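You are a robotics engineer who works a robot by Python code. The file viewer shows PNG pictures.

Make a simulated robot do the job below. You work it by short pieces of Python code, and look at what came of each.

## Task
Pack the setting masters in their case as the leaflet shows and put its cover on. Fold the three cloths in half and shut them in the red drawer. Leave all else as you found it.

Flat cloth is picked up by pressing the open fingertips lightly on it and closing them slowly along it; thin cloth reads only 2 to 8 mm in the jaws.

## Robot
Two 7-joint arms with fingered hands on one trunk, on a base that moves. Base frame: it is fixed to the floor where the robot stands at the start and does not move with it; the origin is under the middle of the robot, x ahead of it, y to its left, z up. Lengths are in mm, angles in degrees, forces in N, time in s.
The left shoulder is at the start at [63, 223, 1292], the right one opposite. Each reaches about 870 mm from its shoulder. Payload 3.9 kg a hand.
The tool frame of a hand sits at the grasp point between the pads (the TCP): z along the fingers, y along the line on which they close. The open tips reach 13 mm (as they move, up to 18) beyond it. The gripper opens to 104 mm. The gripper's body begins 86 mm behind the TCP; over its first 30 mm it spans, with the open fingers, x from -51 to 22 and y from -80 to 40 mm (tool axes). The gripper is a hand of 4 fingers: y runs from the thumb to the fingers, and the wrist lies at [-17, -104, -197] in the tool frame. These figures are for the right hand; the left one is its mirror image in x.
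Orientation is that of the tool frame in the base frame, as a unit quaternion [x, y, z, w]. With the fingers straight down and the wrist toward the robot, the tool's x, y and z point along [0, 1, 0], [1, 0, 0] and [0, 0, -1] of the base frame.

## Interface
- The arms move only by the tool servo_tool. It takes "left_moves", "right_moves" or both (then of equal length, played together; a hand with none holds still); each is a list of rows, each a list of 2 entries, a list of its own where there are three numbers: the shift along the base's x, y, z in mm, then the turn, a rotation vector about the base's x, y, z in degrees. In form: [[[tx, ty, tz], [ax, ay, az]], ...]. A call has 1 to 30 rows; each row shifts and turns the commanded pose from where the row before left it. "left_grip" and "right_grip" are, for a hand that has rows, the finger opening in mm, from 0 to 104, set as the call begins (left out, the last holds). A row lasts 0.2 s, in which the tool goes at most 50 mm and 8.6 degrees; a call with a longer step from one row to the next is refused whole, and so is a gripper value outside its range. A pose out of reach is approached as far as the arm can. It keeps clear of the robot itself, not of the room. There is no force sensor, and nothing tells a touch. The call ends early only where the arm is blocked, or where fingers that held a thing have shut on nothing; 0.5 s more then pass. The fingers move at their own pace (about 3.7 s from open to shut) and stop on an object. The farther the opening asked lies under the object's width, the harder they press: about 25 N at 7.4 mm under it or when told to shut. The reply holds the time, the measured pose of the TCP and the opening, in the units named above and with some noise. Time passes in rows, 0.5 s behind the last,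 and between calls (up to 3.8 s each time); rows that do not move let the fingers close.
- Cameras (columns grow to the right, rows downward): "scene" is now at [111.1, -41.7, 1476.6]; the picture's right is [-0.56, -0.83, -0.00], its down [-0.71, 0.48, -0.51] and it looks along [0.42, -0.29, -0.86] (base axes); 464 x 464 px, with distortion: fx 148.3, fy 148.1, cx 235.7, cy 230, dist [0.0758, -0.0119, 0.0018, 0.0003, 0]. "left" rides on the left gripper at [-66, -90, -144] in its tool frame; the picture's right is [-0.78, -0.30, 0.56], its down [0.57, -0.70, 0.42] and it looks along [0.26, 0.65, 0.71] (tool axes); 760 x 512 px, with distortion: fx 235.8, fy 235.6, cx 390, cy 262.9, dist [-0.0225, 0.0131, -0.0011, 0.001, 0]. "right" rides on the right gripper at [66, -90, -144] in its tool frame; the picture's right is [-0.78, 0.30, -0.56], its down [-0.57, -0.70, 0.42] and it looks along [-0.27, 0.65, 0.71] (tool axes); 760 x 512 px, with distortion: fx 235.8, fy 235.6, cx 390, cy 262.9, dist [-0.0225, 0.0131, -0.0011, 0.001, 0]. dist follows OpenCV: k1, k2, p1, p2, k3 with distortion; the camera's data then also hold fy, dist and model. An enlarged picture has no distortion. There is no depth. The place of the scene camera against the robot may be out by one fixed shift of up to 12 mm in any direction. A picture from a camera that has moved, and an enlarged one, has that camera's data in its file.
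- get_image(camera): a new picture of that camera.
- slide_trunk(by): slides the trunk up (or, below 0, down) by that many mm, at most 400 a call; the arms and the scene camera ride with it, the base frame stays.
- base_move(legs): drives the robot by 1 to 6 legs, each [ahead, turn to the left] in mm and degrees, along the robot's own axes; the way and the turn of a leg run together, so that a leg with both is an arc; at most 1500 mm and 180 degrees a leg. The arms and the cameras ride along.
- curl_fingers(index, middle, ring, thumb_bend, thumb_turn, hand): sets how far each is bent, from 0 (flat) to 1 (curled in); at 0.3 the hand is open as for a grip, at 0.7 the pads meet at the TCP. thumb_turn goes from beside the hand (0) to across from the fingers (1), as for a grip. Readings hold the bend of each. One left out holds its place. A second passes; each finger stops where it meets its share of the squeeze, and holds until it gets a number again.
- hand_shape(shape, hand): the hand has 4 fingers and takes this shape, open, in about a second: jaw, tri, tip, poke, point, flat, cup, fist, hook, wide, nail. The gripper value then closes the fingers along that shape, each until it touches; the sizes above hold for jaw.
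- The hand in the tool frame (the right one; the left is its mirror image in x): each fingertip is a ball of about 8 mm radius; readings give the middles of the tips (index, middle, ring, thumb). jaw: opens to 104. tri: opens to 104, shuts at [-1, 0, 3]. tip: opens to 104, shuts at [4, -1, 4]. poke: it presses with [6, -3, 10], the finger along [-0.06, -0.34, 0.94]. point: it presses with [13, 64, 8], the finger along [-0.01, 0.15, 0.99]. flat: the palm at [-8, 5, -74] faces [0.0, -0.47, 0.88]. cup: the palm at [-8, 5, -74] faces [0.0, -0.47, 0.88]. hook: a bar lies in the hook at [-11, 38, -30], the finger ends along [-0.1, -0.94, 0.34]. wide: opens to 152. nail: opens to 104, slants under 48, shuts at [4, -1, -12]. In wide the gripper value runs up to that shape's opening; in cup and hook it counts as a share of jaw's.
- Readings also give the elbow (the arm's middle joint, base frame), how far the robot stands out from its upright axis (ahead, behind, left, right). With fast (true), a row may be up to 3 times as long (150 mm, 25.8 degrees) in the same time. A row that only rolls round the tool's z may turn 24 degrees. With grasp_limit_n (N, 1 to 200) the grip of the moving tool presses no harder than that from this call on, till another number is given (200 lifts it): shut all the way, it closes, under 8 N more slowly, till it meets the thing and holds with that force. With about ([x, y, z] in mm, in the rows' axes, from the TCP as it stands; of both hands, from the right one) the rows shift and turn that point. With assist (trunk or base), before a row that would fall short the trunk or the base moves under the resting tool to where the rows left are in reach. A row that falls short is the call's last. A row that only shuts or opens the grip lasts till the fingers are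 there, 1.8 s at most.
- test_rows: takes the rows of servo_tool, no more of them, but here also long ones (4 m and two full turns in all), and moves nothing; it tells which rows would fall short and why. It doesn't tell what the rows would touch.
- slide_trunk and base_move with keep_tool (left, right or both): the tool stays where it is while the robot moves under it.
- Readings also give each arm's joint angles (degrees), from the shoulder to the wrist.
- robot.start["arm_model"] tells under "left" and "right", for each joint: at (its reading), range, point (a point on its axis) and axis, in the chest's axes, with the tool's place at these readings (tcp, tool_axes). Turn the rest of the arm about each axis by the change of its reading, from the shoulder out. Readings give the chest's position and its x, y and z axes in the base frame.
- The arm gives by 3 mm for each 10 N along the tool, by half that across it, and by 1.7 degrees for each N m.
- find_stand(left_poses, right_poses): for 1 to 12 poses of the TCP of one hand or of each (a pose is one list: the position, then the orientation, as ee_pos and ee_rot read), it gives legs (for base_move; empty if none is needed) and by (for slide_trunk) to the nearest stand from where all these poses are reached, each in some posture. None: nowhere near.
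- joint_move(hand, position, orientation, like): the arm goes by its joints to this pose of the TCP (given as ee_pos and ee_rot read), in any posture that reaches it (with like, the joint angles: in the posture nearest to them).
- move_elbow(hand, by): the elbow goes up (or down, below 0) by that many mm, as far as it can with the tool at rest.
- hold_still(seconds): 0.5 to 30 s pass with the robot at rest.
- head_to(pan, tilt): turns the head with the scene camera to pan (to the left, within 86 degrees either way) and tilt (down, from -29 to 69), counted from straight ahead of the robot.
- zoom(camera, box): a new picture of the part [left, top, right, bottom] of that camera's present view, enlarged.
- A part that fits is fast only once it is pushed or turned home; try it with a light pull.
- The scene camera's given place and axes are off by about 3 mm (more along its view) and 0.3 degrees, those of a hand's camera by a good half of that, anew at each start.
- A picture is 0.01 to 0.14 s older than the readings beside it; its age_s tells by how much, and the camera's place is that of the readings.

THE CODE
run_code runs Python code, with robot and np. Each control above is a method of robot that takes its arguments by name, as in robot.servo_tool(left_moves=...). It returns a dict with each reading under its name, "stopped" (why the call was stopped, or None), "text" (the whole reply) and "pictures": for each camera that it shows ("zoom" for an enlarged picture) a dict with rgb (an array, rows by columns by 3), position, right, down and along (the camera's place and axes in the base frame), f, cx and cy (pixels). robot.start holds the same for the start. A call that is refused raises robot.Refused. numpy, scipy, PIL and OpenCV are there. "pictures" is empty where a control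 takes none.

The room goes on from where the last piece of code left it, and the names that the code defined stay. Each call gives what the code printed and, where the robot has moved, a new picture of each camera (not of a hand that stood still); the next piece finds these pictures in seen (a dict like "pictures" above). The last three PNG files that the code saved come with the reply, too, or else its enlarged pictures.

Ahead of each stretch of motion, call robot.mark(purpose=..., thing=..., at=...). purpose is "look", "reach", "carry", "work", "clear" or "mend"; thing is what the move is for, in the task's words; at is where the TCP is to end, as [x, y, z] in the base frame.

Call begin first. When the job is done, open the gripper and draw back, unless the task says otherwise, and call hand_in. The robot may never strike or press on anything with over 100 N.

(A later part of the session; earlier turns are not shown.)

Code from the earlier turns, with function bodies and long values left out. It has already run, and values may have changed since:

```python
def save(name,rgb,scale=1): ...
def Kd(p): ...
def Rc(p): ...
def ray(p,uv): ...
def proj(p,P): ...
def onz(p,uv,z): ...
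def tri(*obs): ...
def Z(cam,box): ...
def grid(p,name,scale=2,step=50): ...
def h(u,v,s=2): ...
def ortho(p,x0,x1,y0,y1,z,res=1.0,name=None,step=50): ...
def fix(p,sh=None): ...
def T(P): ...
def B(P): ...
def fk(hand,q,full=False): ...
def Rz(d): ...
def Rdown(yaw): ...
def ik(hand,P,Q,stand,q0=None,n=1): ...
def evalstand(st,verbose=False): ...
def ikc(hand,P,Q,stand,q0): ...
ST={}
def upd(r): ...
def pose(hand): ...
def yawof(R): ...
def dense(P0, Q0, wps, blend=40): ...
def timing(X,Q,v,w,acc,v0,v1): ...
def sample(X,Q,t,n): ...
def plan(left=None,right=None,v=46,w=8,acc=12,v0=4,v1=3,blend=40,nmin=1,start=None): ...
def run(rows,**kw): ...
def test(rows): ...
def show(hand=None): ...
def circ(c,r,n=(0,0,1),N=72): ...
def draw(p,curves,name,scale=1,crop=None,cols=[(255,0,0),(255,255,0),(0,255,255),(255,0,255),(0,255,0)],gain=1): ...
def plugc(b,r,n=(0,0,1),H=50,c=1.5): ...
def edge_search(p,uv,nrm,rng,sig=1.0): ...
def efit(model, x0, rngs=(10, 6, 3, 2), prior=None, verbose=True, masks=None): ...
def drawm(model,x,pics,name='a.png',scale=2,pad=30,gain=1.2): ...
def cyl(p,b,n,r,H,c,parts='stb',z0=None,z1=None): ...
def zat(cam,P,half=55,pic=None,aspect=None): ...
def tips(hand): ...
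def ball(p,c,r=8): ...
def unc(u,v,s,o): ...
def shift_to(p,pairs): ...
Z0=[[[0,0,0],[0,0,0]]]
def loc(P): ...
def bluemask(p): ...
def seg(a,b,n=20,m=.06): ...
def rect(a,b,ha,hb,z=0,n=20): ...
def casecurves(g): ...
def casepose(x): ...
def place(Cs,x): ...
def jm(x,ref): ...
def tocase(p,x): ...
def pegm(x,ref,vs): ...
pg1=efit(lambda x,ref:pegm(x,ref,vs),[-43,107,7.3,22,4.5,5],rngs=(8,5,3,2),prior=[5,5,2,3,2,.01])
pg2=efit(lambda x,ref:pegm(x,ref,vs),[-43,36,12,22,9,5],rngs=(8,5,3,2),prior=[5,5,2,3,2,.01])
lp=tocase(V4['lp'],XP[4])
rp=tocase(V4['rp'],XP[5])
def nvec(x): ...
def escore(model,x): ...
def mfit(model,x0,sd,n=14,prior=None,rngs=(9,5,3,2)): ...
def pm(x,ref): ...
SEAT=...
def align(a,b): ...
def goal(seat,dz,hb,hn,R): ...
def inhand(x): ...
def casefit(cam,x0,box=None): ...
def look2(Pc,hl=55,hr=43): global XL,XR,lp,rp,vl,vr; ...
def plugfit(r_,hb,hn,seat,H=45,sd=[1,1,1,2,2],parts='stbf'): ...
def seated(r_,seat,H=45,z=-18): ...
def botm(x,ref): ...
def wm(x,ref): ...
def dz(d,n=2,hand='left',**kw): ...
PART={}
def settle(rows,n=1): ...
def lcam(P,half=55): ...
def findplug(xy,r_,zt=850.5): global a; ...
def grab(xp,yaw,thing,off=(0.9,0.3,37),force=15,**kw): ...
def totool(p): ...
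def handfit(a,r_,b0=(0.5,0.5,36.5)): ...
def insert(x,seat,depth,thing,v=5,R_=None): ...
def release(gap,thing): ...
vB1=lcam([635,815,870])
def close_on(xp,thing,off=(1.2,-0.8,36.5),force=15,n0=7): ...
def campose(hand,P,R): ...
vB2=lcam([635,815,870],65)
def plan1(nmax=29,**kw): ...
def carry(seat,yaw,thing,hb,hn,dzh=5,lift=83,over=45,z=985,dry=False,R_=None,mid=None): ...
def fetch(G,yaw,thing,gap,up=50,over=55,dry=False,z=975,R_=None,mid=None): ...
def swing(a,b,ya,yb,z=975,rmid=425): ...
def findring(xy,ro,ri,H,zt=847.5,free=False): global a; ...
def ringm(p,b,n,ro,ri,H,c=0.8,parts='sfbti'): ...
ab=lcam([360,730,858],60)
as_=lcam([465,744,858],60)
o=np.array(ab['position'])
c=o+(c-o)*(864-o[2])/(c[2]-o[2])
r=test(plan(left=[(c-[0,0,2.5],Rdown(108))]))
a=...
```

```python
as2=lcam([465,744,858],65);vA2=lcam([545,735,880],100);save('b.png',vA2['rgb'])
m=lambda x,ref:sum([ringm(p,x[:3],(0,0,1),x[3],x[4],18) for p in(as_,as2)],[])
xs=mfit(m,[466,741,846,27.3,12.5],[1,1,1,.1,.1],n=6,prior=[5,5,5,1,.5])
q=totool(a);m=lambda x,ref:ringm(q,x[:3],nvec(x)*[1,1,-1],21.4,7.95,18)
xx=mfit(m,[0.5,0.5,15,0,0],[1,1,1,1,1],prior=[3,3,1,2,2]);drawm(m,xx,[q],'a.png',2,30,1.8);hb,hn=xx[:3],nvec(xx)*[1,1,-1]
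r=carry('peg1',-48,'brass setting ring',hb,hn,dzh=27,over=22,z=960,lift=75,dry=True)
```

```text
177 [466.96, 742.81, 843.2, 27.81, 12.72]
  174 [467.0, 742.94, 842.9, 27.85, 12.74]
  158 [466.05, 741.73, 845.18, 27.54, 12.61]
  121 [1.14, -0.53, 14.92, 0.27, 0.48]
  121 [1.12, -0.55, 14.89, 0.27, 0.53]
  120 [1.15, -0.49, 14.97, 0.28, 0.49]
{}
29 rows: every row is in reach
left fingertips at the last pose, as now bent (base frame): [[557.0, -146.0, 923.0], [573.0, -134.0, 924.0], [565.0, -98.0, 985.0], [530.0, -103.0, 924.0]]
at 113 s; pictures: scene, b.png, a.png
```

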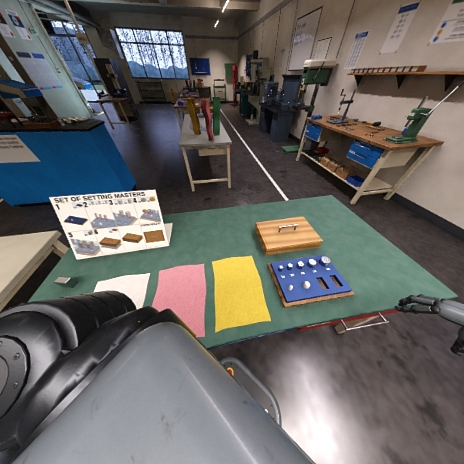

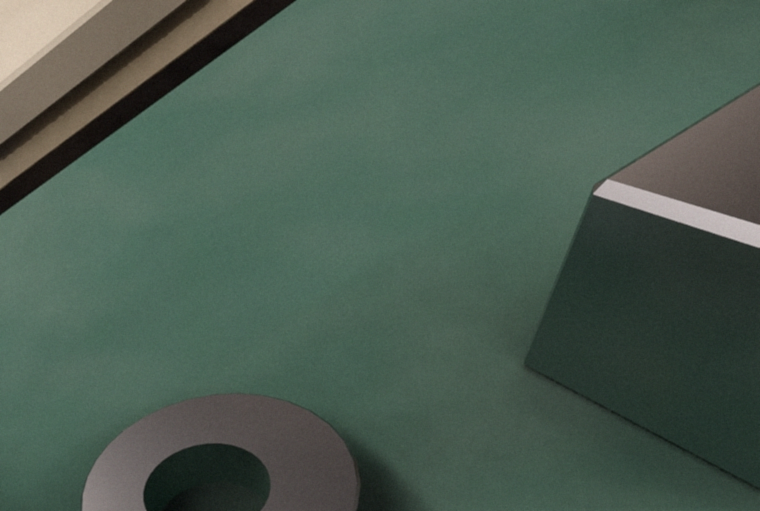

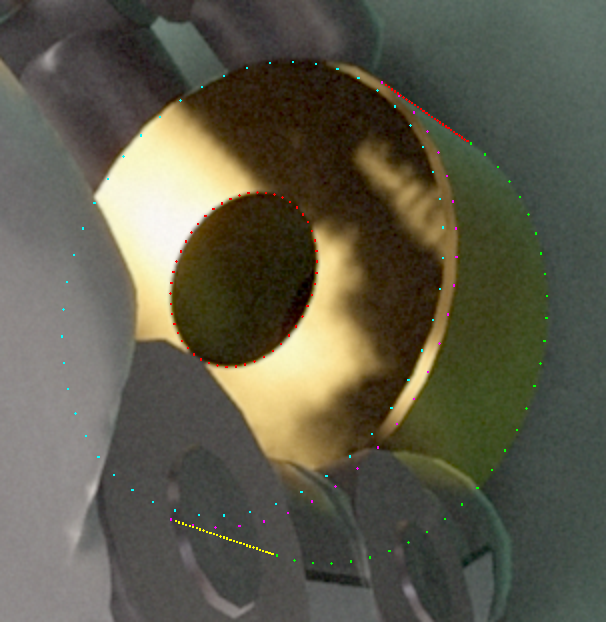

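```python
XL=np.array([0.7,-2.2,-3.5,-0.14,0.1,0.42])
carry('peg1',-48,'brass setting ring',hb+[0.5,0.3,0.5],hn,dzh=27,over=24,z=960,lift=75)
def ringfit(ro,ri,hb,hn,seat,sd=[1,1,1,1.5,1.5],free=True):
    P,R=pose('left');t,Rm=casepose(XL);look2((P+R@hb-t)@Rm+[0,0,2],60,43)
    t,Rm=casepose(XL);b=(P+R@hb-t)@Rm;n=Rm.T@R@hn
    m=lambda x,ref:ringm(lp,x[:3],nvec(x),x[5],x[6],18)+ringm(rp,x[:3],nvec(x),x[5],x[6],18)
    x=mfit(m,[*b,*np.degrees(np.arctan(n[:2]/n[2])),ro,ri],list(sd)+[.1,.05],prior=[5,5,5,8,8,.5,.3])
    pg=pg1 if seat=='peg1' else pg2
    drawm(lambda x,ref:m(x,ref)+pegm(pg,pg,[lp,rp]),x,[lp,rp],'c.png',3,30,1.7)
    print('off seat',np.round(x[:3]-SEAT[seat],2).tolist(),'tilt',x[3:5],'in hand',inhand(x)[0],np.degrees(inhand(x)[1][:2]));return x
x=ringfit(21.4,7.95,hb+[0.5,0.3,0.5],hn,'peg1')
```

```text
left [ 547.6 -124.3  928. ] yaw -47.8 z-axis [ 0.6 -0.3] gap 32.9 q [13.8, 23.6, -50.4, 117.7, -2.5, -81.3, 49.4] elbow [473.1, 299.8, 1028.0]
base [154.3, 153.3, -37.3] chest [153.6, 148.4, 1289.5] t 119.8
[ 547.9 -124.8  927.3] [[-10.1, 23.7, 3.9], [10.9, 24.5, 2.9], [29.6, -4.4, -65.0], [0.6, -25.6, 2.9]] {}
fit n=254/461 med 0.25 px [-0.18, -1.54, -3.42, -0.1, 0.12, 0.44]
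fit n=371/461 med 0.18 px [1.41, -0.65, -1.49, 0.16, 0.45, -0.01]
  208 [-42.05, 104.79, 29.87, -0.57, 0.0, 21.0, 7.88]
  207 [-42.04, 104.78, 29.87, -0.53, 0.02, 21.01, 7.88]
  207 [-42.04, 104.78, 29.87, -0.64, 0.07, 21.01, 7.87]
off seat [1.17, -0.48, 29.87] tilt [-0.6  0. ] in hand [ 1.9  0.3 13.1] [-0.1  0.3]
at 120 s; pictures: scene, left, c.png
```

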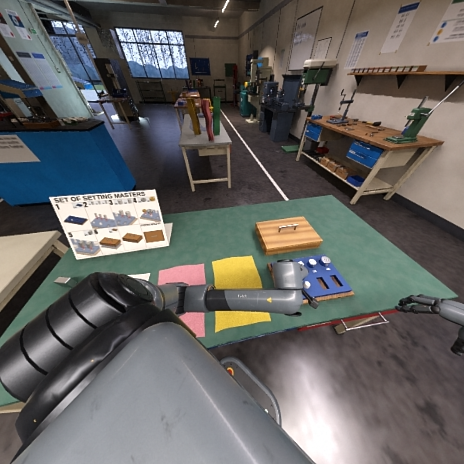

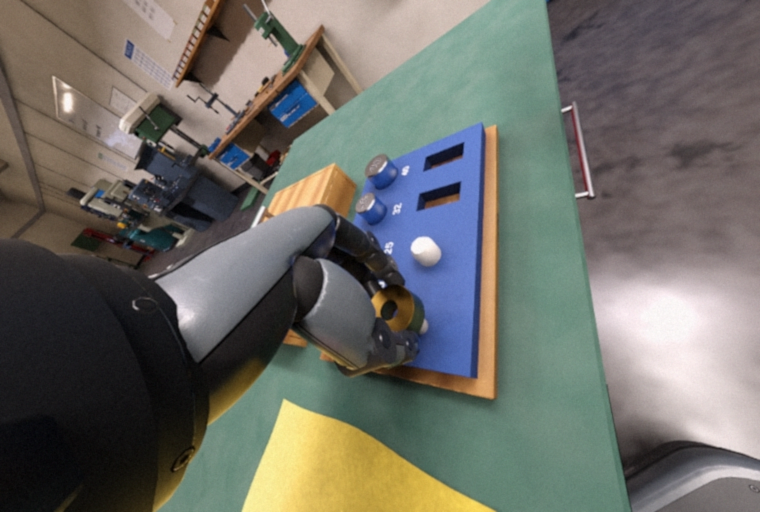

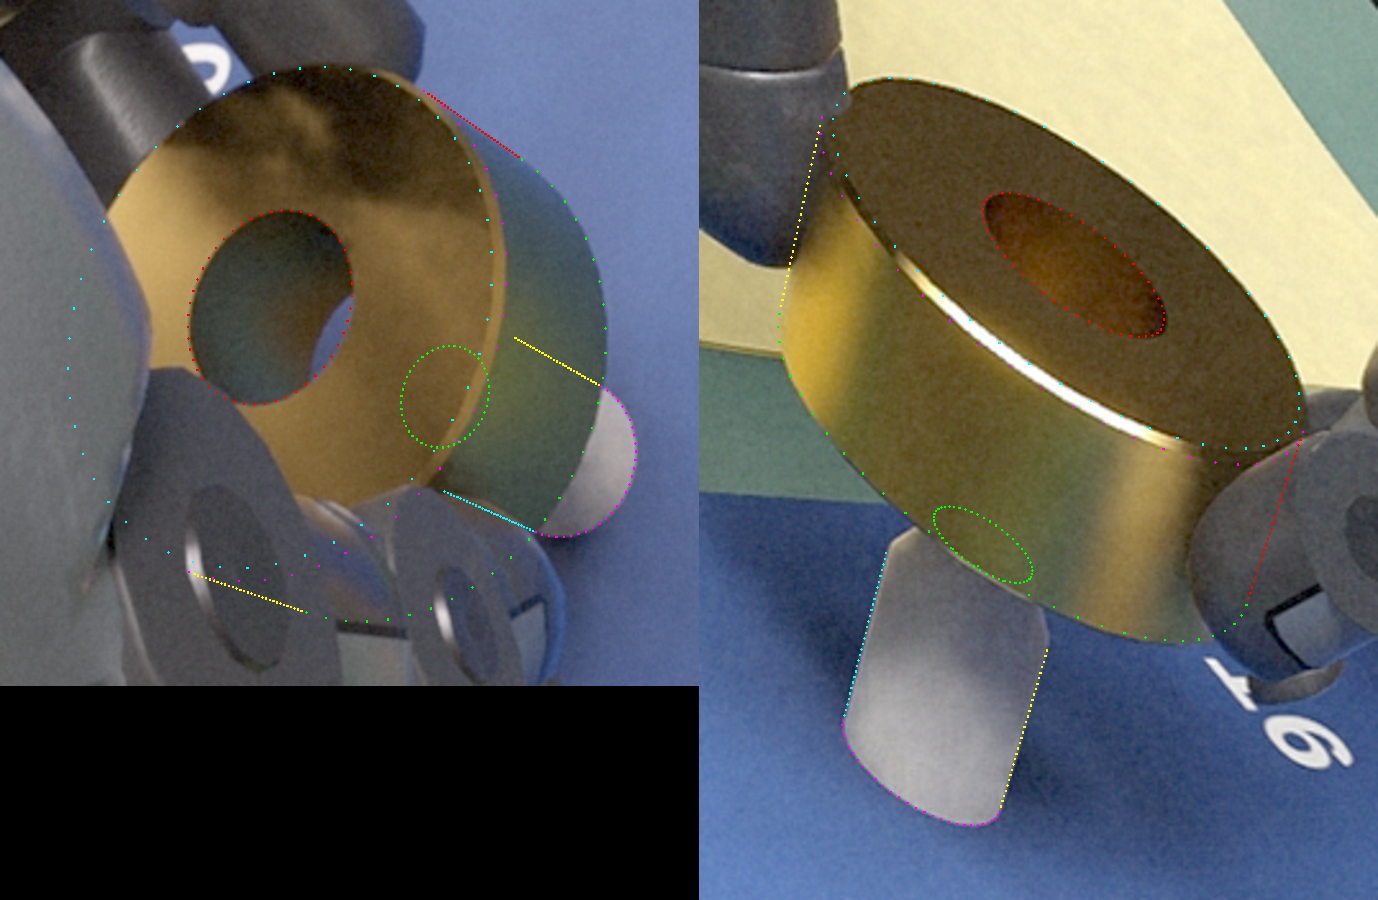

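```python
def insert(x,seat,depth,thing,v=5,R_=None,z1=1.8):
    hb,hn=inhand(x);P,R=pose('left')
    G1,R1=goal(seat,min(z1,x[2]-1),hb,hn,R if R_ is None else R_);G2,_=goal(seat,-depth,hb,hn,R1)
    robot.mark(purpose='carry',thing=thing,at=G2.tolist())
    r1=plan(left=[(G1,R1)],v=v,acc=2,v0=1.5,v1=1.5,nmin=2);r2=plan(left=[(G2,R1)],v=v,acc=2,v0=2,v1=2,start={'left':(G1,R1)})
    run({'left_moves':r1['left_moves']+r2['left_moves']+Z0});show('left');print('aim',G2,ST['left_fingertips']);return hb,hn
hb,hn=insert(x,'peg1',1.2,'brass setting ring',z1=23)
x=ringfit(21,7.9,hb,hn,'peg1',sd=[.5,.5,1,1,1])
```

```text
left [ 546.8 -124.5  898.1] yaw -47.8 z-axis [ 0.2 -0.4] gap 33.2 q [12.2, 23.5, -51.5, 113.9, -3.9, -76.6, 50.3] elbow [466.1, 305.0, 1026.1]
base [154.3, 153.3, -37.3] chest [153.4, 148.7, 1289.5] t 121.9
aim [ 546.4 -124.   897. ] [[-10.1, 23.7, 3.9], [10.9, 24.5, 2.9], [29.6, -4.4, -65.0], [0.6, -25.6, 2.9]]
fit n=260/461 med 0.24 px [0.38, -1.28, -3.28, -0.13, 0.06, 0.45]
fit n=349/461 med 0.16 px [1.14, -0.66, -1.23, 0.12, 0.45, -0.06]
  190 [-43.65, 104.64, -0.02, -0.25, 0.04, 21.05, 7.96]
  190 [-43.65, 104.64, -0.03, -0.26, 0.05, 21.05, 7.96]
  189 [-43.65, 104.65, -0.02, -0.28, 0.02, 21.04, 7.96]
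off seat [-0.43, -0.63, -0.02] tilt [-0.3  0. ] in hand [ 1.8  0.2 13.1] [-0.2  0.2]
at 122 s; pictures: scene, left, c.png
```

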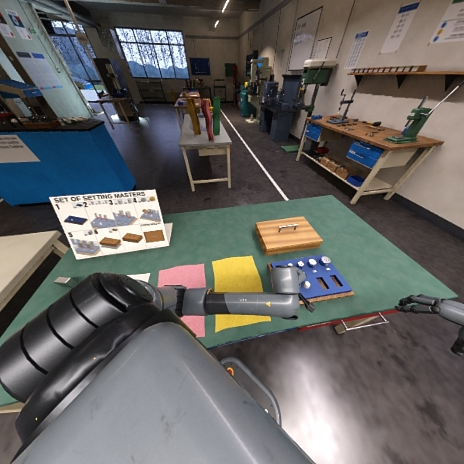

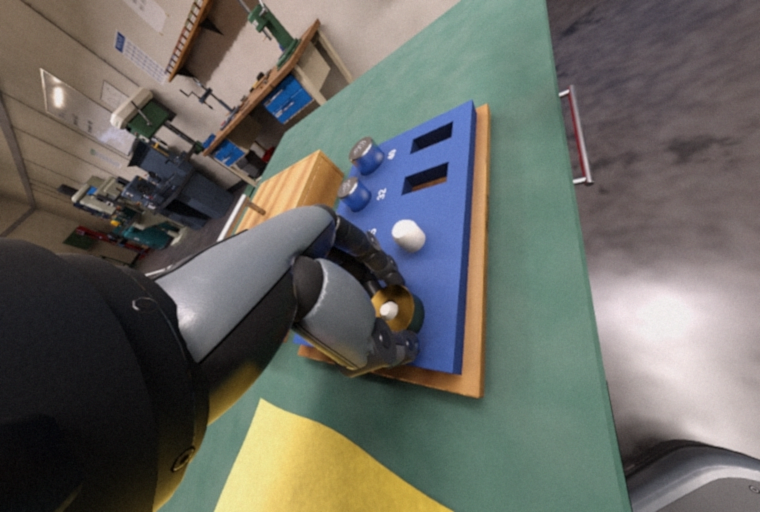

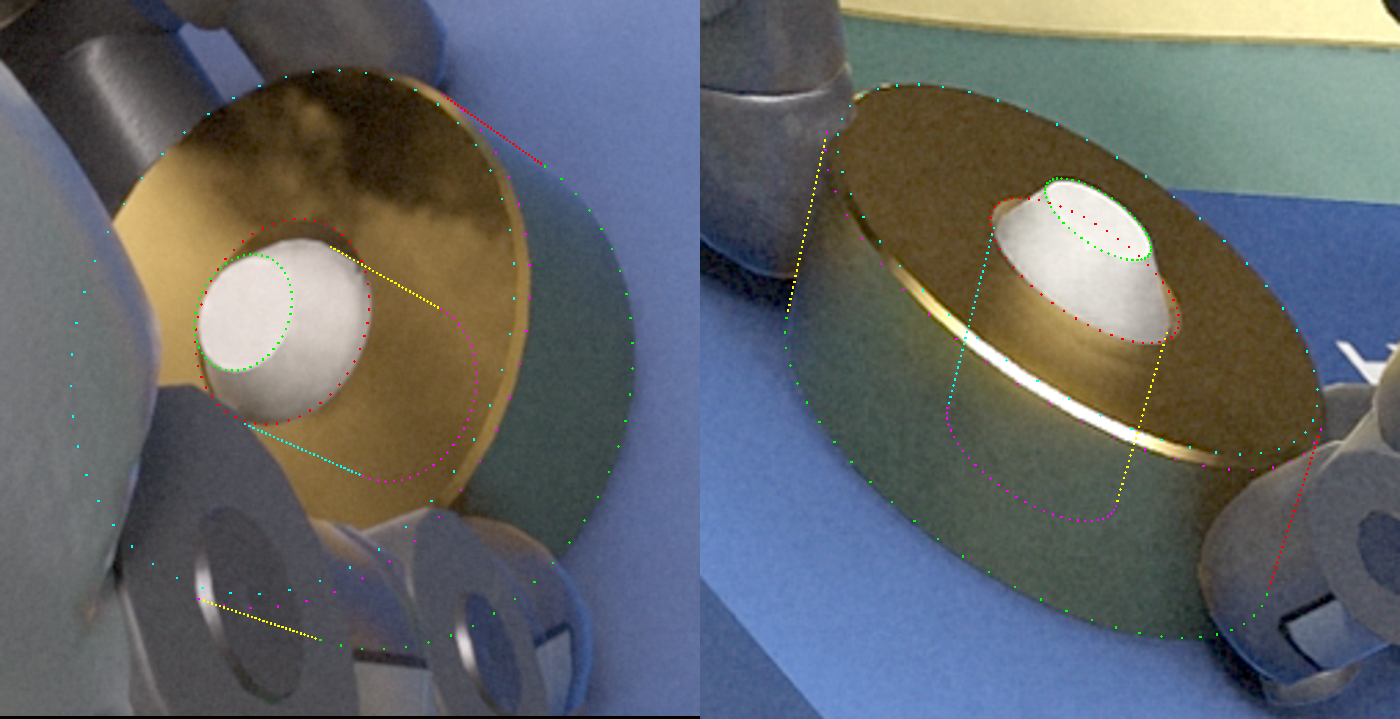

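```python
G=np.array([466.4,740.8,847.6])-Rdown(78)@[1.6,-0.8,15.2]
r=fetch(G,78,'steel setting ring',70,over=80,up=45,z=960,dry=True)
assert 'every row' in r['text']
release(51,'brass setting ring')
fetch(G,78,'steel setting ring',70,over=80,up=45,z=960)
xs=findring([466.4,740.8],27,12.45,18);P,R=pose('left');print(R.T@(xs-P))
```

```text
{}
30 rows: every row is in reach
left fingertips at the last pose, as now bent (base frame): [[482.0, 762.0, 858.0], [462.0, 767.0, 859.0], [437.0, 743.0, 927.0], [462.0, 716.0, 859.0]]
left [467.3 741.8 862.7] yaw 77.7 z-axis [ 0.1 -0.1] gap 69.1 q [-52.0, 1.4, 52.6, 107.3, 10.8, -59.8, 61.3] elbow [161.9, 423.0, 1100.1]
base [154.3, 153.3, -37.3] chest [153.4, 148.7, 1289.9] t 129.6
[468.1 741.2 862.8] {}
  74 [464.78, 739.03, 847.82]
  74 [464.78, 739.02, 847.82]
  74 [464.79, 739.04, 847.8]
[ 1.9 -3.2 14.9]
at 130 s; pictures: scene, left, c.png
```

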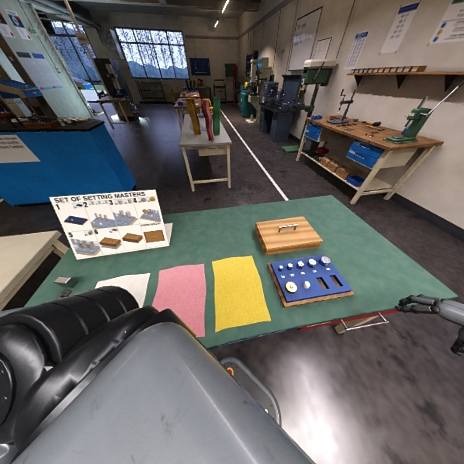

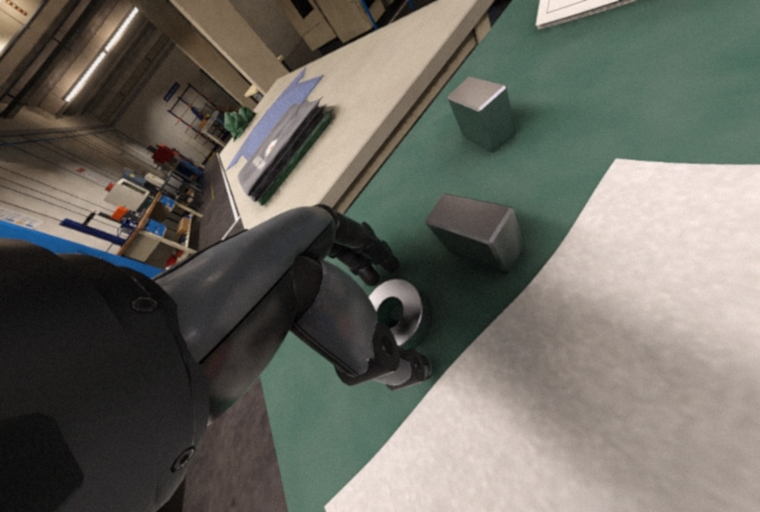

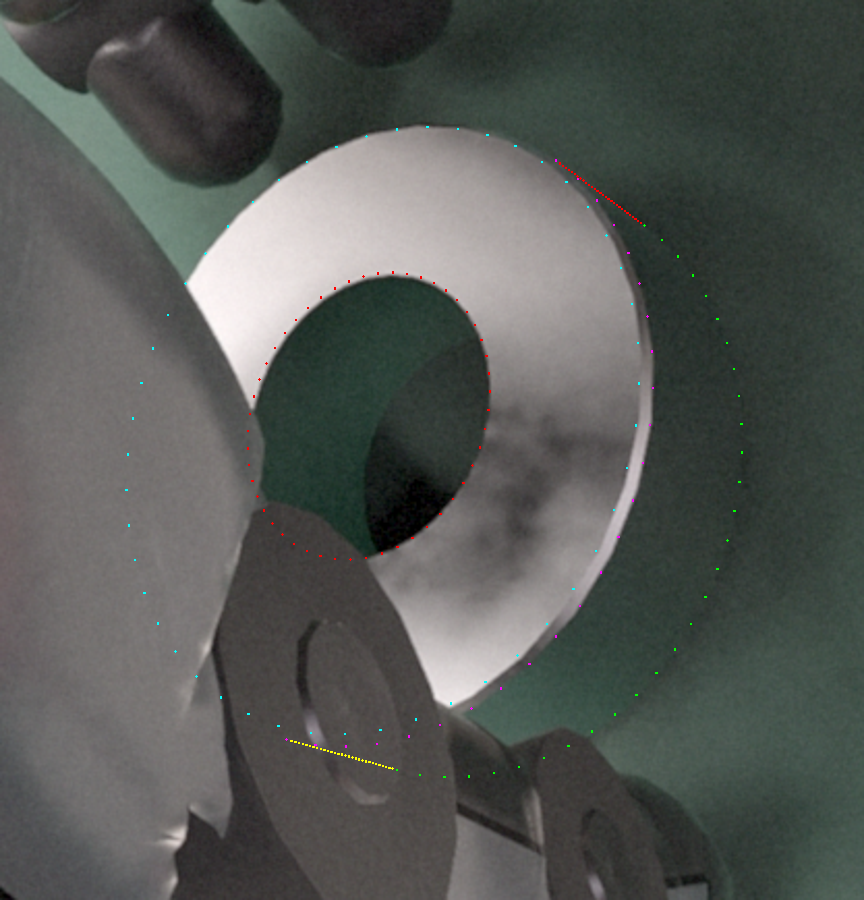

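```python
def boxm(p,b,Rb,hl=25,hw=12.5,H=45,c=1.5,zlo=None):
    # local x = long axis
    b=np.array(b,float);w=(np.array(p['position'])-b)@Rb;out=[];W=lambda C:(p,b+C@Rb.T)
    for s in rect(0,0,hl-c,hw-c,H,18): out.append(W(s))
    z0=c if zlo is None else zlo
    for ax,sg in((0,1),(0,-1),(1,1),(1,-1)):
        e=[hl,hw][ax];o=[hw,hl][ax]-c
        if sg*w[ax]>e+3:
            pt=(lambda t,z:[sg*e,t,z]) if ax==0 else (lambda t,z:[t,sg*e,z])
            out.append(W(seg(pt(-o,H-c),pt(o,H-c),18)))
            if zlo is None: out.append(W(seg(pt(-o,c),pt(o,c),18)))
    V=np.array([[sx*(hl-c*k),sy*(hw-c*(1-k))] for sx in(1,-1) for sy in(1,-1) for k in(0,1)])
    d=V-w[:2];a0=np.arctan2(-w[1],-w[0]);an=(np.arctan2(d[:,1],d[:,0])-a0+np.pi)%(2*np.pi)-np.pi
    for i in(an.argmin(),an.argmax()): out.append(W(seg([*V[i],z0],[*V[i],H-c],24)))
    return out
vA3=lcam([544,731,875],60);vB3=lcam([634,815,875],50)
mA=lambda x,ref:boxm(vA3,x[:3],Rz(x[3]),x[4],x[5],x[6])
xA=mfit(mA,[545,733,847.5,105,25,12.5,45],[2,2,.5,2,.2,.2,.3],prior=[9,9,.3,9,1,1,1],rngs=(20,12,6,3,2));drawm(mA,xA,[vA3],'a.png',2,30,1.5)
mB=lambda x,ref:sum([boxm(p,x[:3],Rz(x[3]),x[4],x[5],x[6]) for p in(vB1,)],[])
xB=mfit(mB,[634,816,847,80,25,12.5,45],[2,2,.5,2,.2,.2,.3],prior=[9,9,.3,9,1,1,1],rngs=(20,12,6,3,2));drawm(mB,xB,[vB1],'b.png',2,30,1.5)
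for p in (vB2,vB3): mfit(lambda x,ref:boxm(p,x[:3],Rz(x[3])),xB[:4],[2,2,.5,2],n=6,prior=[9,9,2,9],rngs=(20,12,6,3,2))
close_on(xs,'steel setting ring',off=(1.9,-1.3,14.9),force=19)
P,R=pose('left');a=zat('left',P+R@[0,0,8],62)
q=totool(a);m=lambda x,ref:ringm(q,x[:3],nvec(x)*[1,1,-1],27,12.35,18)
xx=mfit(m,[1,0.5,15,0,0],[1,1,1,1,1],prior=[3,3,1,2,2]);drawm(m,xx,[q],'c.png',2,30,1.8);hb,hn=xx[:3],nvec(xx)*[1,1,-1]
```

```text
Traceback (most recent call last):
  File "code66", line 19, in <module>
    xA=mfit(mA,[545,733,847.5,105,25,12.5,45],[2,2,.5,2,.2,.2,.3],prior=[9,9,.3,9,1,1,1],rngs=(20,12,6,3,2));drawm(mA,xA,[vA3],'a.png',2,30,1.5)
  File "code32", line 15, in mfit
    x=efit(model,xs,rngs=rngs,prior=prior,verbose=False);out.append((escore(model,x),x))
  File "code20", line 32, in efit
    s=least_squares(f,x,loss='cauchy',f_scale=max(.6,rng/6),x_scale=1.0);x=s.x
  File "code20", line 29, in f
    r=[((proj(p,C)-o[0])*o[1]).sum(1)*o[2] for (p,C),o in zip(model(x,ref),obs)]
         ~~~~~~~~~^~~~~
ValueError: operands could not be broadcast together with shapes (18,2) (24,2)
at 130 s; pictures: 325_zoom.png, 327_zoom.png
```

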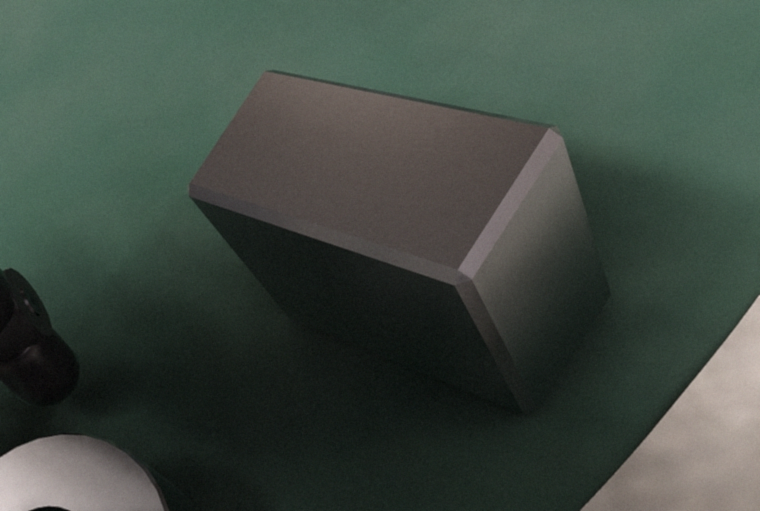

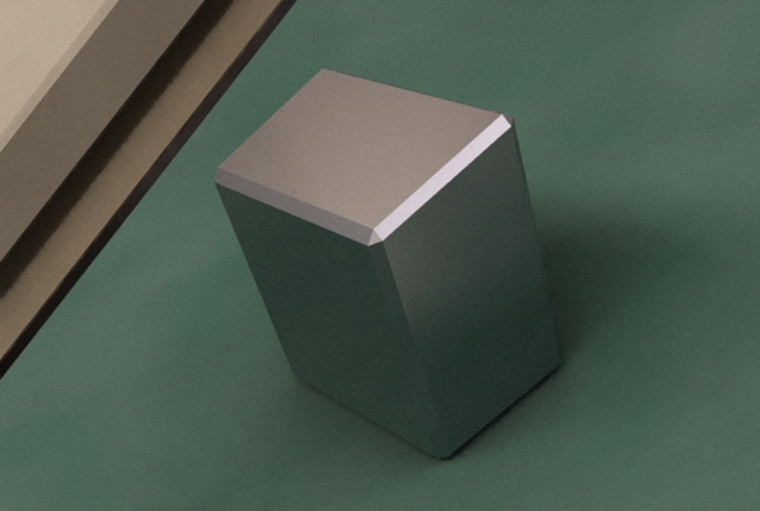

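```python
def boxm(p,bR,ref,hl=25,hw=12.5,H=45,c=1.5,zlo=None):
    b,Rb=bR;b=np.array(b,float);w=(np.array(p['position'])-ref[0])@ref[1];out=[];W=lambda C:(p,b+C@Rb.T)
    for s in rect(0,0,hl-c,hw-c,H,18): out.append(W(s))
    z0=c if zlo is None else zlo
    for ax,sg in((0,1),(0,-1),(1,1),(1,-1)):
        e=[hl,hw][ax];o=[hw,hl][ax]-c
        if sg*w[ax]>[25,12.5][ax]+3:
            pt=(lambda t,z:[sg*e,t,z]) if ax==0 else (lambda t,z:[t,sg*e,z])
            out.append(W(seg(pt(-o,H-c),pt(o,H-c),18)))
            if zlo is None: out.append(W(seg(pt(-o,c),pt(o,c),18)))
    VV=lambda hl,hw:np.array([[sx*(hl-c*k),sy*(hw-c*(1-k))] for sx in(1,-1) for sy in(1,-1) for k in(0,1)])
    d=VV(25,12.5)-w[:2];a0=np.arctan2(-w[1],-w[0]);an=(np.arctan2(d[:,1],d[:,0])-a0+np.pi)%(2*np.pi)-np.pi;V=VV(hl,hw)
    for i in(an.argmin(),an.argmax()): out.append(W(seg([*V[i],z0],[*V[i],H-c],24)))
    return out
bz=lambda x:(x[:3],Rz(x[3]))
def init(p,uv,z=892.5):
    c=np.array([onz(p,u,z) for u in uv]);d=np.roll(c,-1,0)-c;print(c.mean(0),np.linalg.norm(d,axis=1),np.degrees(np.arctan2(d[:,1],d[:,0])));e=d[0]-d[2];return [*c.mean(0)[:2],z-45,np.degrees(np.arctan2(e[1],e[0]))]
iA=init(vA3,[(459,270),(191,184),(266,72),(550,128)]);iB=init(vB1,[(455,229),(157,185),(232,80),(543,99)],892);init(vB3,[(374,229),(218,168),(323,69),(502,114)])
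mA=lambda x,ref:boxm(vA3,bz(x),bz(ref),x[4],x[5],x[6])
xA=mfit(mA,[*iA,25,12.5,45],[.5,.5,.2,1,.2,.2,.3],n=6,prior=[9,9,.3,9,1,1,1]);drawm(mA,xA,[vA3],'a.png',2,30,1.5)
mB=lambda x,ref:boxm(vB1,bz(x),bz(ref),x[4],x[5],x[6])
xB=mfit(mB,[*iB,25,12.5,45],[.5,.5,.2,1,.2,.2,.3],n=6,prior=[9,9,.3,9,1,1,1]);drawm(mB,xB,[vB1],'b.png',2,30,1.5)
for p in (vB2,vB3): mfit(lambda x,ref:boxm(p,bz(x),bz(ref)),xB[:4],[2,2,.5,2],n=6,prior=[9,9,2,9],rngs=(20,12,6,3,2))
```

```text
[547.2 732.9 892.5] [46.7 22.  46.6 22. ] [ 105.2   14.8  -74.7 -164.9]
[635.9 818.9 892. ] [46.9 21.7 46.6 21.9] [ 80.9 -10.5 -98.8 170.5]
[635.4 817.2 892.5] [46.1 21.9 46.1 21.9] [ 81.   -9.4 -98.9 170.8]
  117 [547.04, 732.87, 847.71, 105.1, 24.85, 12.49, 45.29]
  117 [547.06, 732.93, 847.65, 105.11, 24.87, 12.5, 45.29]
  117 [547.04, 732.89, 847.69, 105.09, 24.86, 12.49, 45.3]
  130 [634.69, 818.2, 847.09, 80.67, 24.79, 12.37, 46.35]
  130 [634.66, 818.19, 847.19, 80.69, 24.79, 12.36, 46.28]
  130 [634.71, 818.21, 847.06, 80.69, 24.79, 12.37, 46.37]
  127 [634.96, 817.12, 848.5, 80.81]
  127 [634.96, 817.12, 848.49, 80.8]
  127 [634.96, 817.12, 848.5, 80.81]
  147 [636.02, 818.27, 847.01, 80.74]
  147 [636.02, 818.27, 847.01, 80.74]
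  147 [636.02, 818.27, 847.01, 80.74]
at 130 s; pictures: a.png, b.png
```

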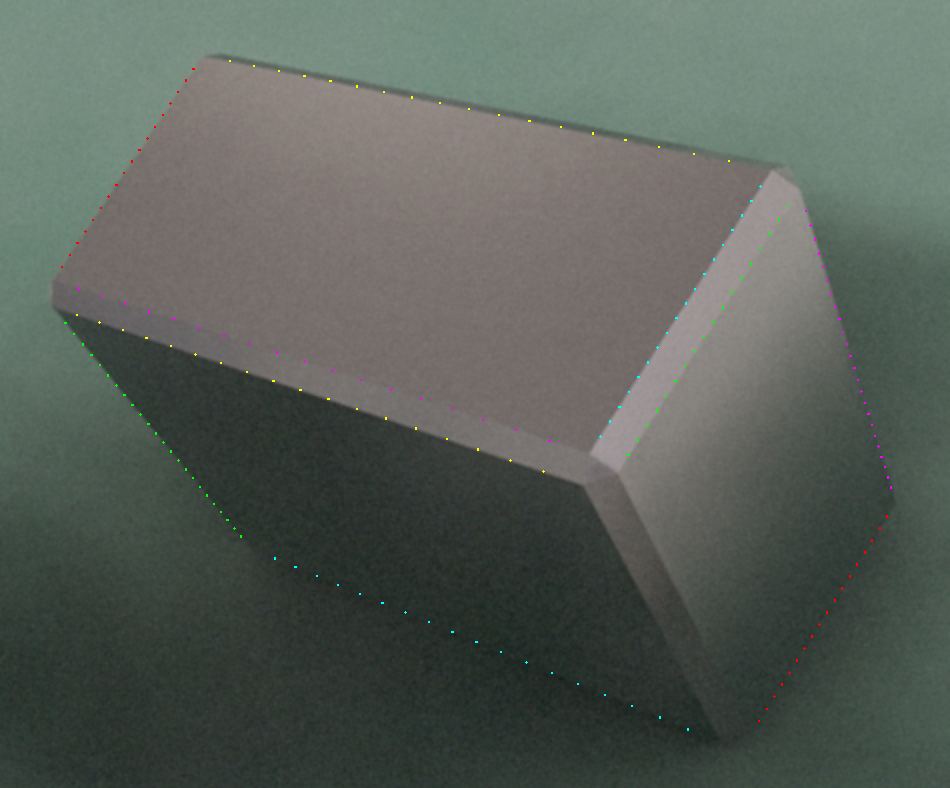

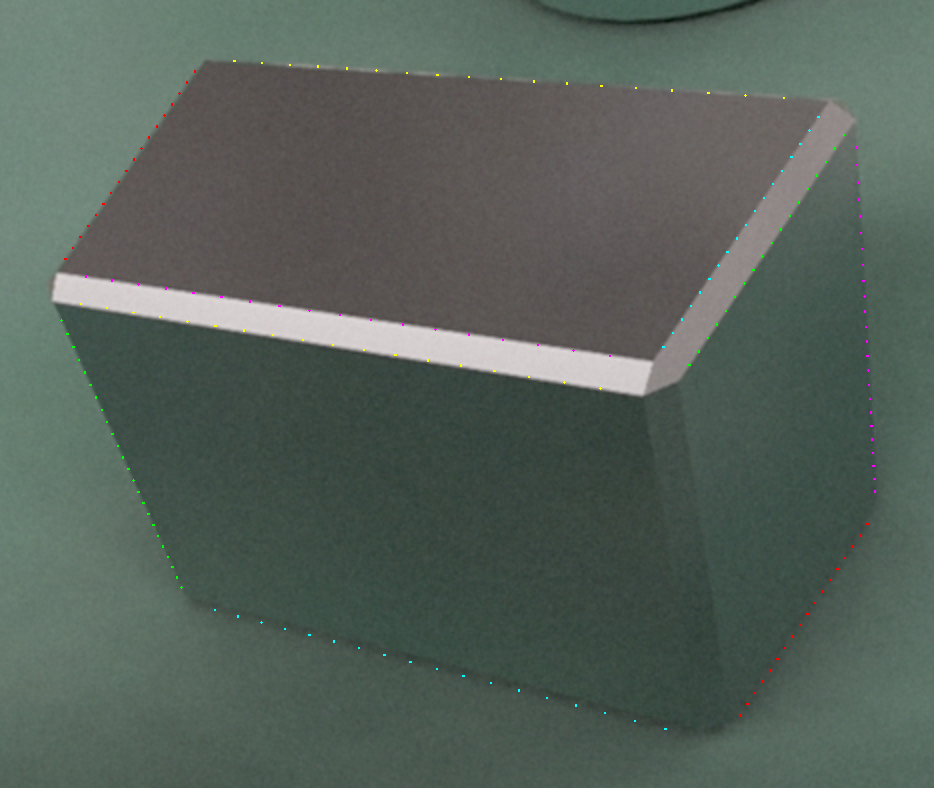

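```python
close_on(xs,'steel setting ring',off=(1.9,-1.3,14.9),force=19)
P,R=pose('left');a=zat('left',P+R@[0,0,8],62)
q=totool(a);m=lambda x,ref:ringm(q,x[:3],nvec(x)*[1,1,-1],27,12.35,18)
xx=mfit(m,[1,0.5,15,0,0],[1,1,1,1,1],prior=[3,3,1,2,2]);drawm(m,xx,[q],'c.png',2,30,1.8);hb,hn=xx[:3],nvec(xx)*[1,1,-1]
r=carry('peg2',-42,'steel setting ring',hb,hn,dzh=26,over=24,z=960,lift=85,dry=True)
```

```text
left [467.8 739.9 862.4] yaw 77.7 z-axis [ 0.2 -0.1] gap 43.5 q [-52.0, 1.0, 52.5, 107.6, 10.5, -59.9, 61.5] elbow [160.9, 421.1, 1099.0]
base [154.3, 153.3, -37.3] chest [153.5, 148.9, 1289.9] t 131.7
[-0.4 -1.9  0. ] [[-9.2, 30.5, 4.0], [11.0, 32.0, 3.6], [29.7, -6.5, -60.5], [-0.7, -30.2, 3.8]]
  83 [1.94, 0.04, 15.09, 0.02, -0.06]
  83 [1.89, -0.06, 14.96, 0.03, -0.02]
  83 [1.95, 0.05, 15.13, 0.01, -0.03]
{}
29 rows: every row is in reach
left fingertips at the last pose, as now bent (base frame): [[574.0, -221.0, 922.0], [589.0, -207.0, 922.0], [573.0, -167.0, 986.0], [535.0, -173.0, 923.0]]
at 132 s; pictures: scene, left, c.png
```

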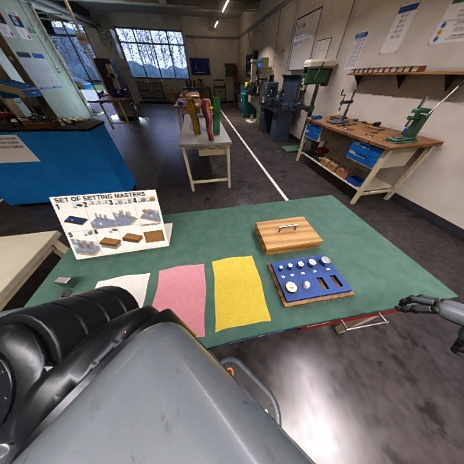

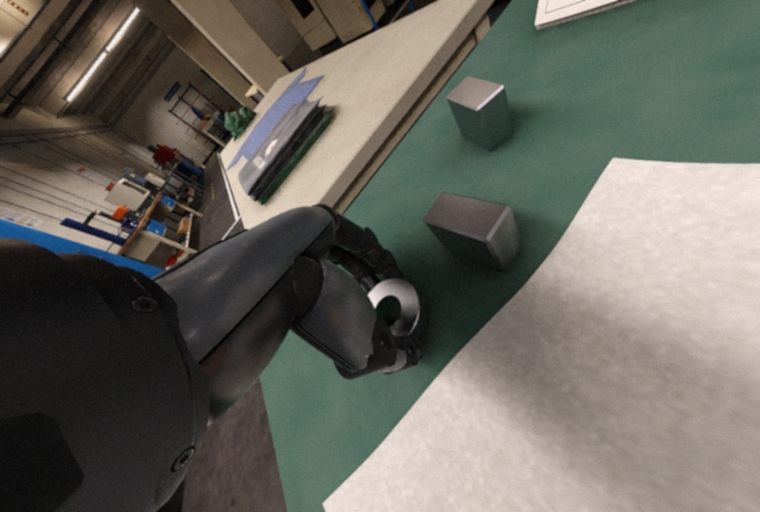

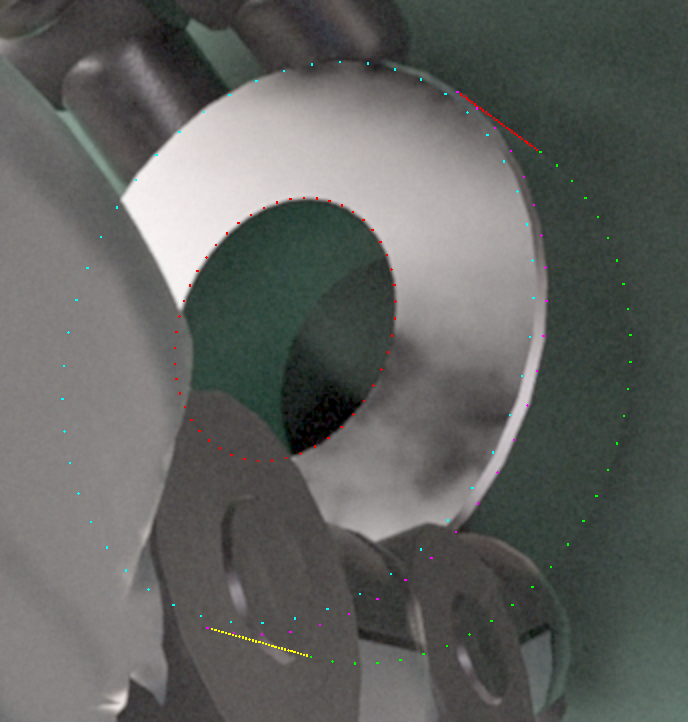

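```python
carry('peg2',-42,'steel setting ring',hb+[0.5,0.3,0],hn,dzh=26,over=24,z=960,lift=85)
x=ringfit(27,12.4,hb+[0.5,0.3,0],hn,'peg2')
```

```text
left [ 557.8 -194.6  926.5] yaw -41.7 z-axis [ 0.3 -0.1] gap 42.4 q [23.4, 12.4, -50.6, 101.5, -4.2, -82.9, 54.8] elbow [473.1, 222.8, 1034.1]
base [154.3, 153.3, -37.3] chest [153.7, 148.4, 1289.8] t 137.7
[ 557.5 -193.7  926.3] [[-9.2, 30.5, 4.0], [10.9, 31.1, 3.9], [30.3, -4.1, -64.1], [-0.7, -30.2, 3.8]] {}
fit n=293/461 med 0.24 px [0.38, -1.62, -2.89, -0.32, -0.02, 0.35]
fit n=318/461 med 0.17 px [1.3, -0.63, -1.34, 0.18, 0.45, 0.0]
  200 [-41.2, 33.95, 25.69, -0.4, -0.74, 26.99, 12.4]
  199 [-41.22, 33.96, 25.7, -0.42, -0.77, 26.98, 12.4]
  199 [-41.23, 33.95, 25.71, -0.43, -0.76, 26.97, 12.38]
off seat [1.99, -1.1, 25.69] tilt [-0.4 -0.7] in hand [ 3.6  1.7 15.4] [-0.4  0.4]
at 138 s; pictures: scene, left, c.png
```

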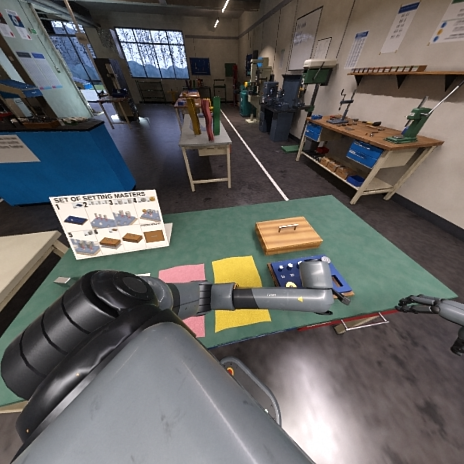

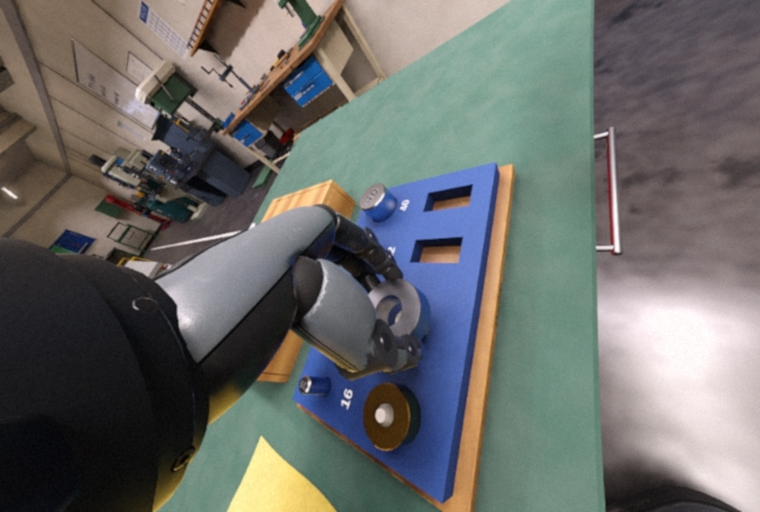

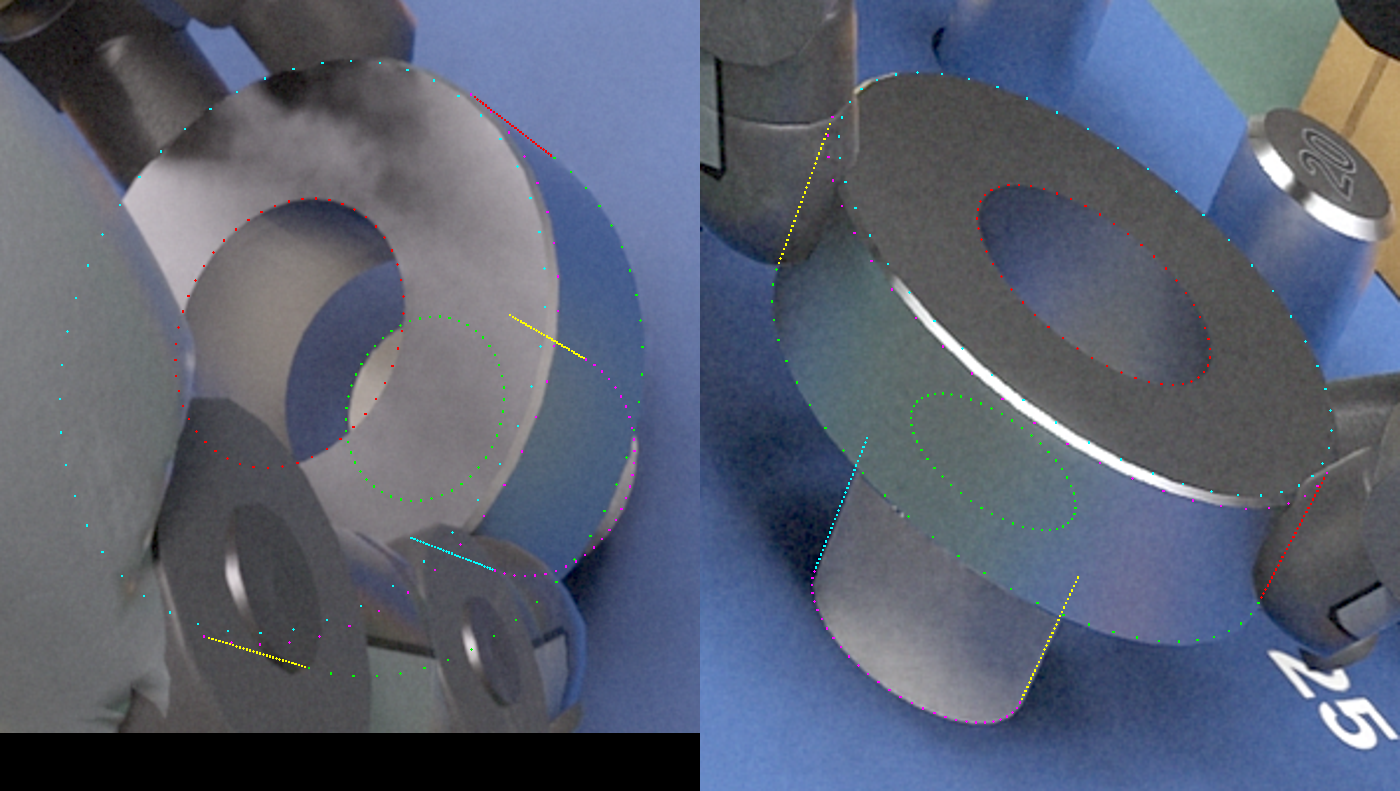

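```python
hb,hn=insert(x,'peg2',1.5,'steel setting ring',z1=22.8)
x=ringfit(27,12.4,hb,hn,'peg2',sd=[.5,.5,1,1,1])
GA=xA[:3]-Rdown(15.1)@[1.2,-0.5,36.5];GBk=np.array([635.2,817.7,847.6])-Rdown(-9.3)@[1.2,-0.5,36.5]
r=fetch(GA,15.1,'block',44,over=55,up=45,z=965,dry=True);r=fetch(GBk,-9.3,'block',44,over=55,up=45,z=965,dry=True)
```

```text
left [ 555.6 -193.5  900.5] yaw -41.7 z-axis [-0.3 -0.8] gap 42.4 q [21.4, 12.7, -51.6, 99.1, -5.5, -78.6, 56.0] elbow [467.0, 231.1, 1030.0]
base [154.3, 153.3, -37.3] chest [153.3, 148.7, 1289.9] t 139.6
aim [ 555.8 -193.7  899.3] [[-9.2, 30.5, 4.0], [10.9, 31.1, 3.9], [30.3, -4.1, -64.1], [-0.7, -30.2, 3.8]]
fit n=293/461 med 0.22 px [0.26, -1.4, -3.37, -0.27, -0.06, 0.31]
fit n=359/461 med 0.18 px [1.21, -0.45, -1.2, 0.14, 0.42, -0.02]
  156 [-43.68, 35.68, -0.03, 0.74, -0.87, 26.83, 12.16]
  155 [-43.65, 35.75, -0.0, 0.75, -0.95, 26.9, 12.2]
  154 [-43.61, 35.73, 0.01, 0.66, -0.93, 26.9, 12.21]
off seat [-0.49, 0.62, -0.03] tilt [ 0.7 -0.9] in hand [ 3.7  1.  15.6] [-0.6  1.2]
{}
29 rows: every row is in reach
left fingertips at the last pose, as now bent (base frame): [[579.0, 731.0, 879.0], [575.0, 751.0, 879.0], [535.0, 760.0, 947.0], [518.0, 724.0, 880.0]]
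{}
30 rows: every row is in reach
left fingertips at the last pose, as now bent (base frame): [[664.0, 803.0, 879.0], [668.0, 822.0, 879.0], [635.0, 847.0, 947.0], [605.0, 822.0, 880.0]]
at 140 s; pictures: scene, left, c.png
```

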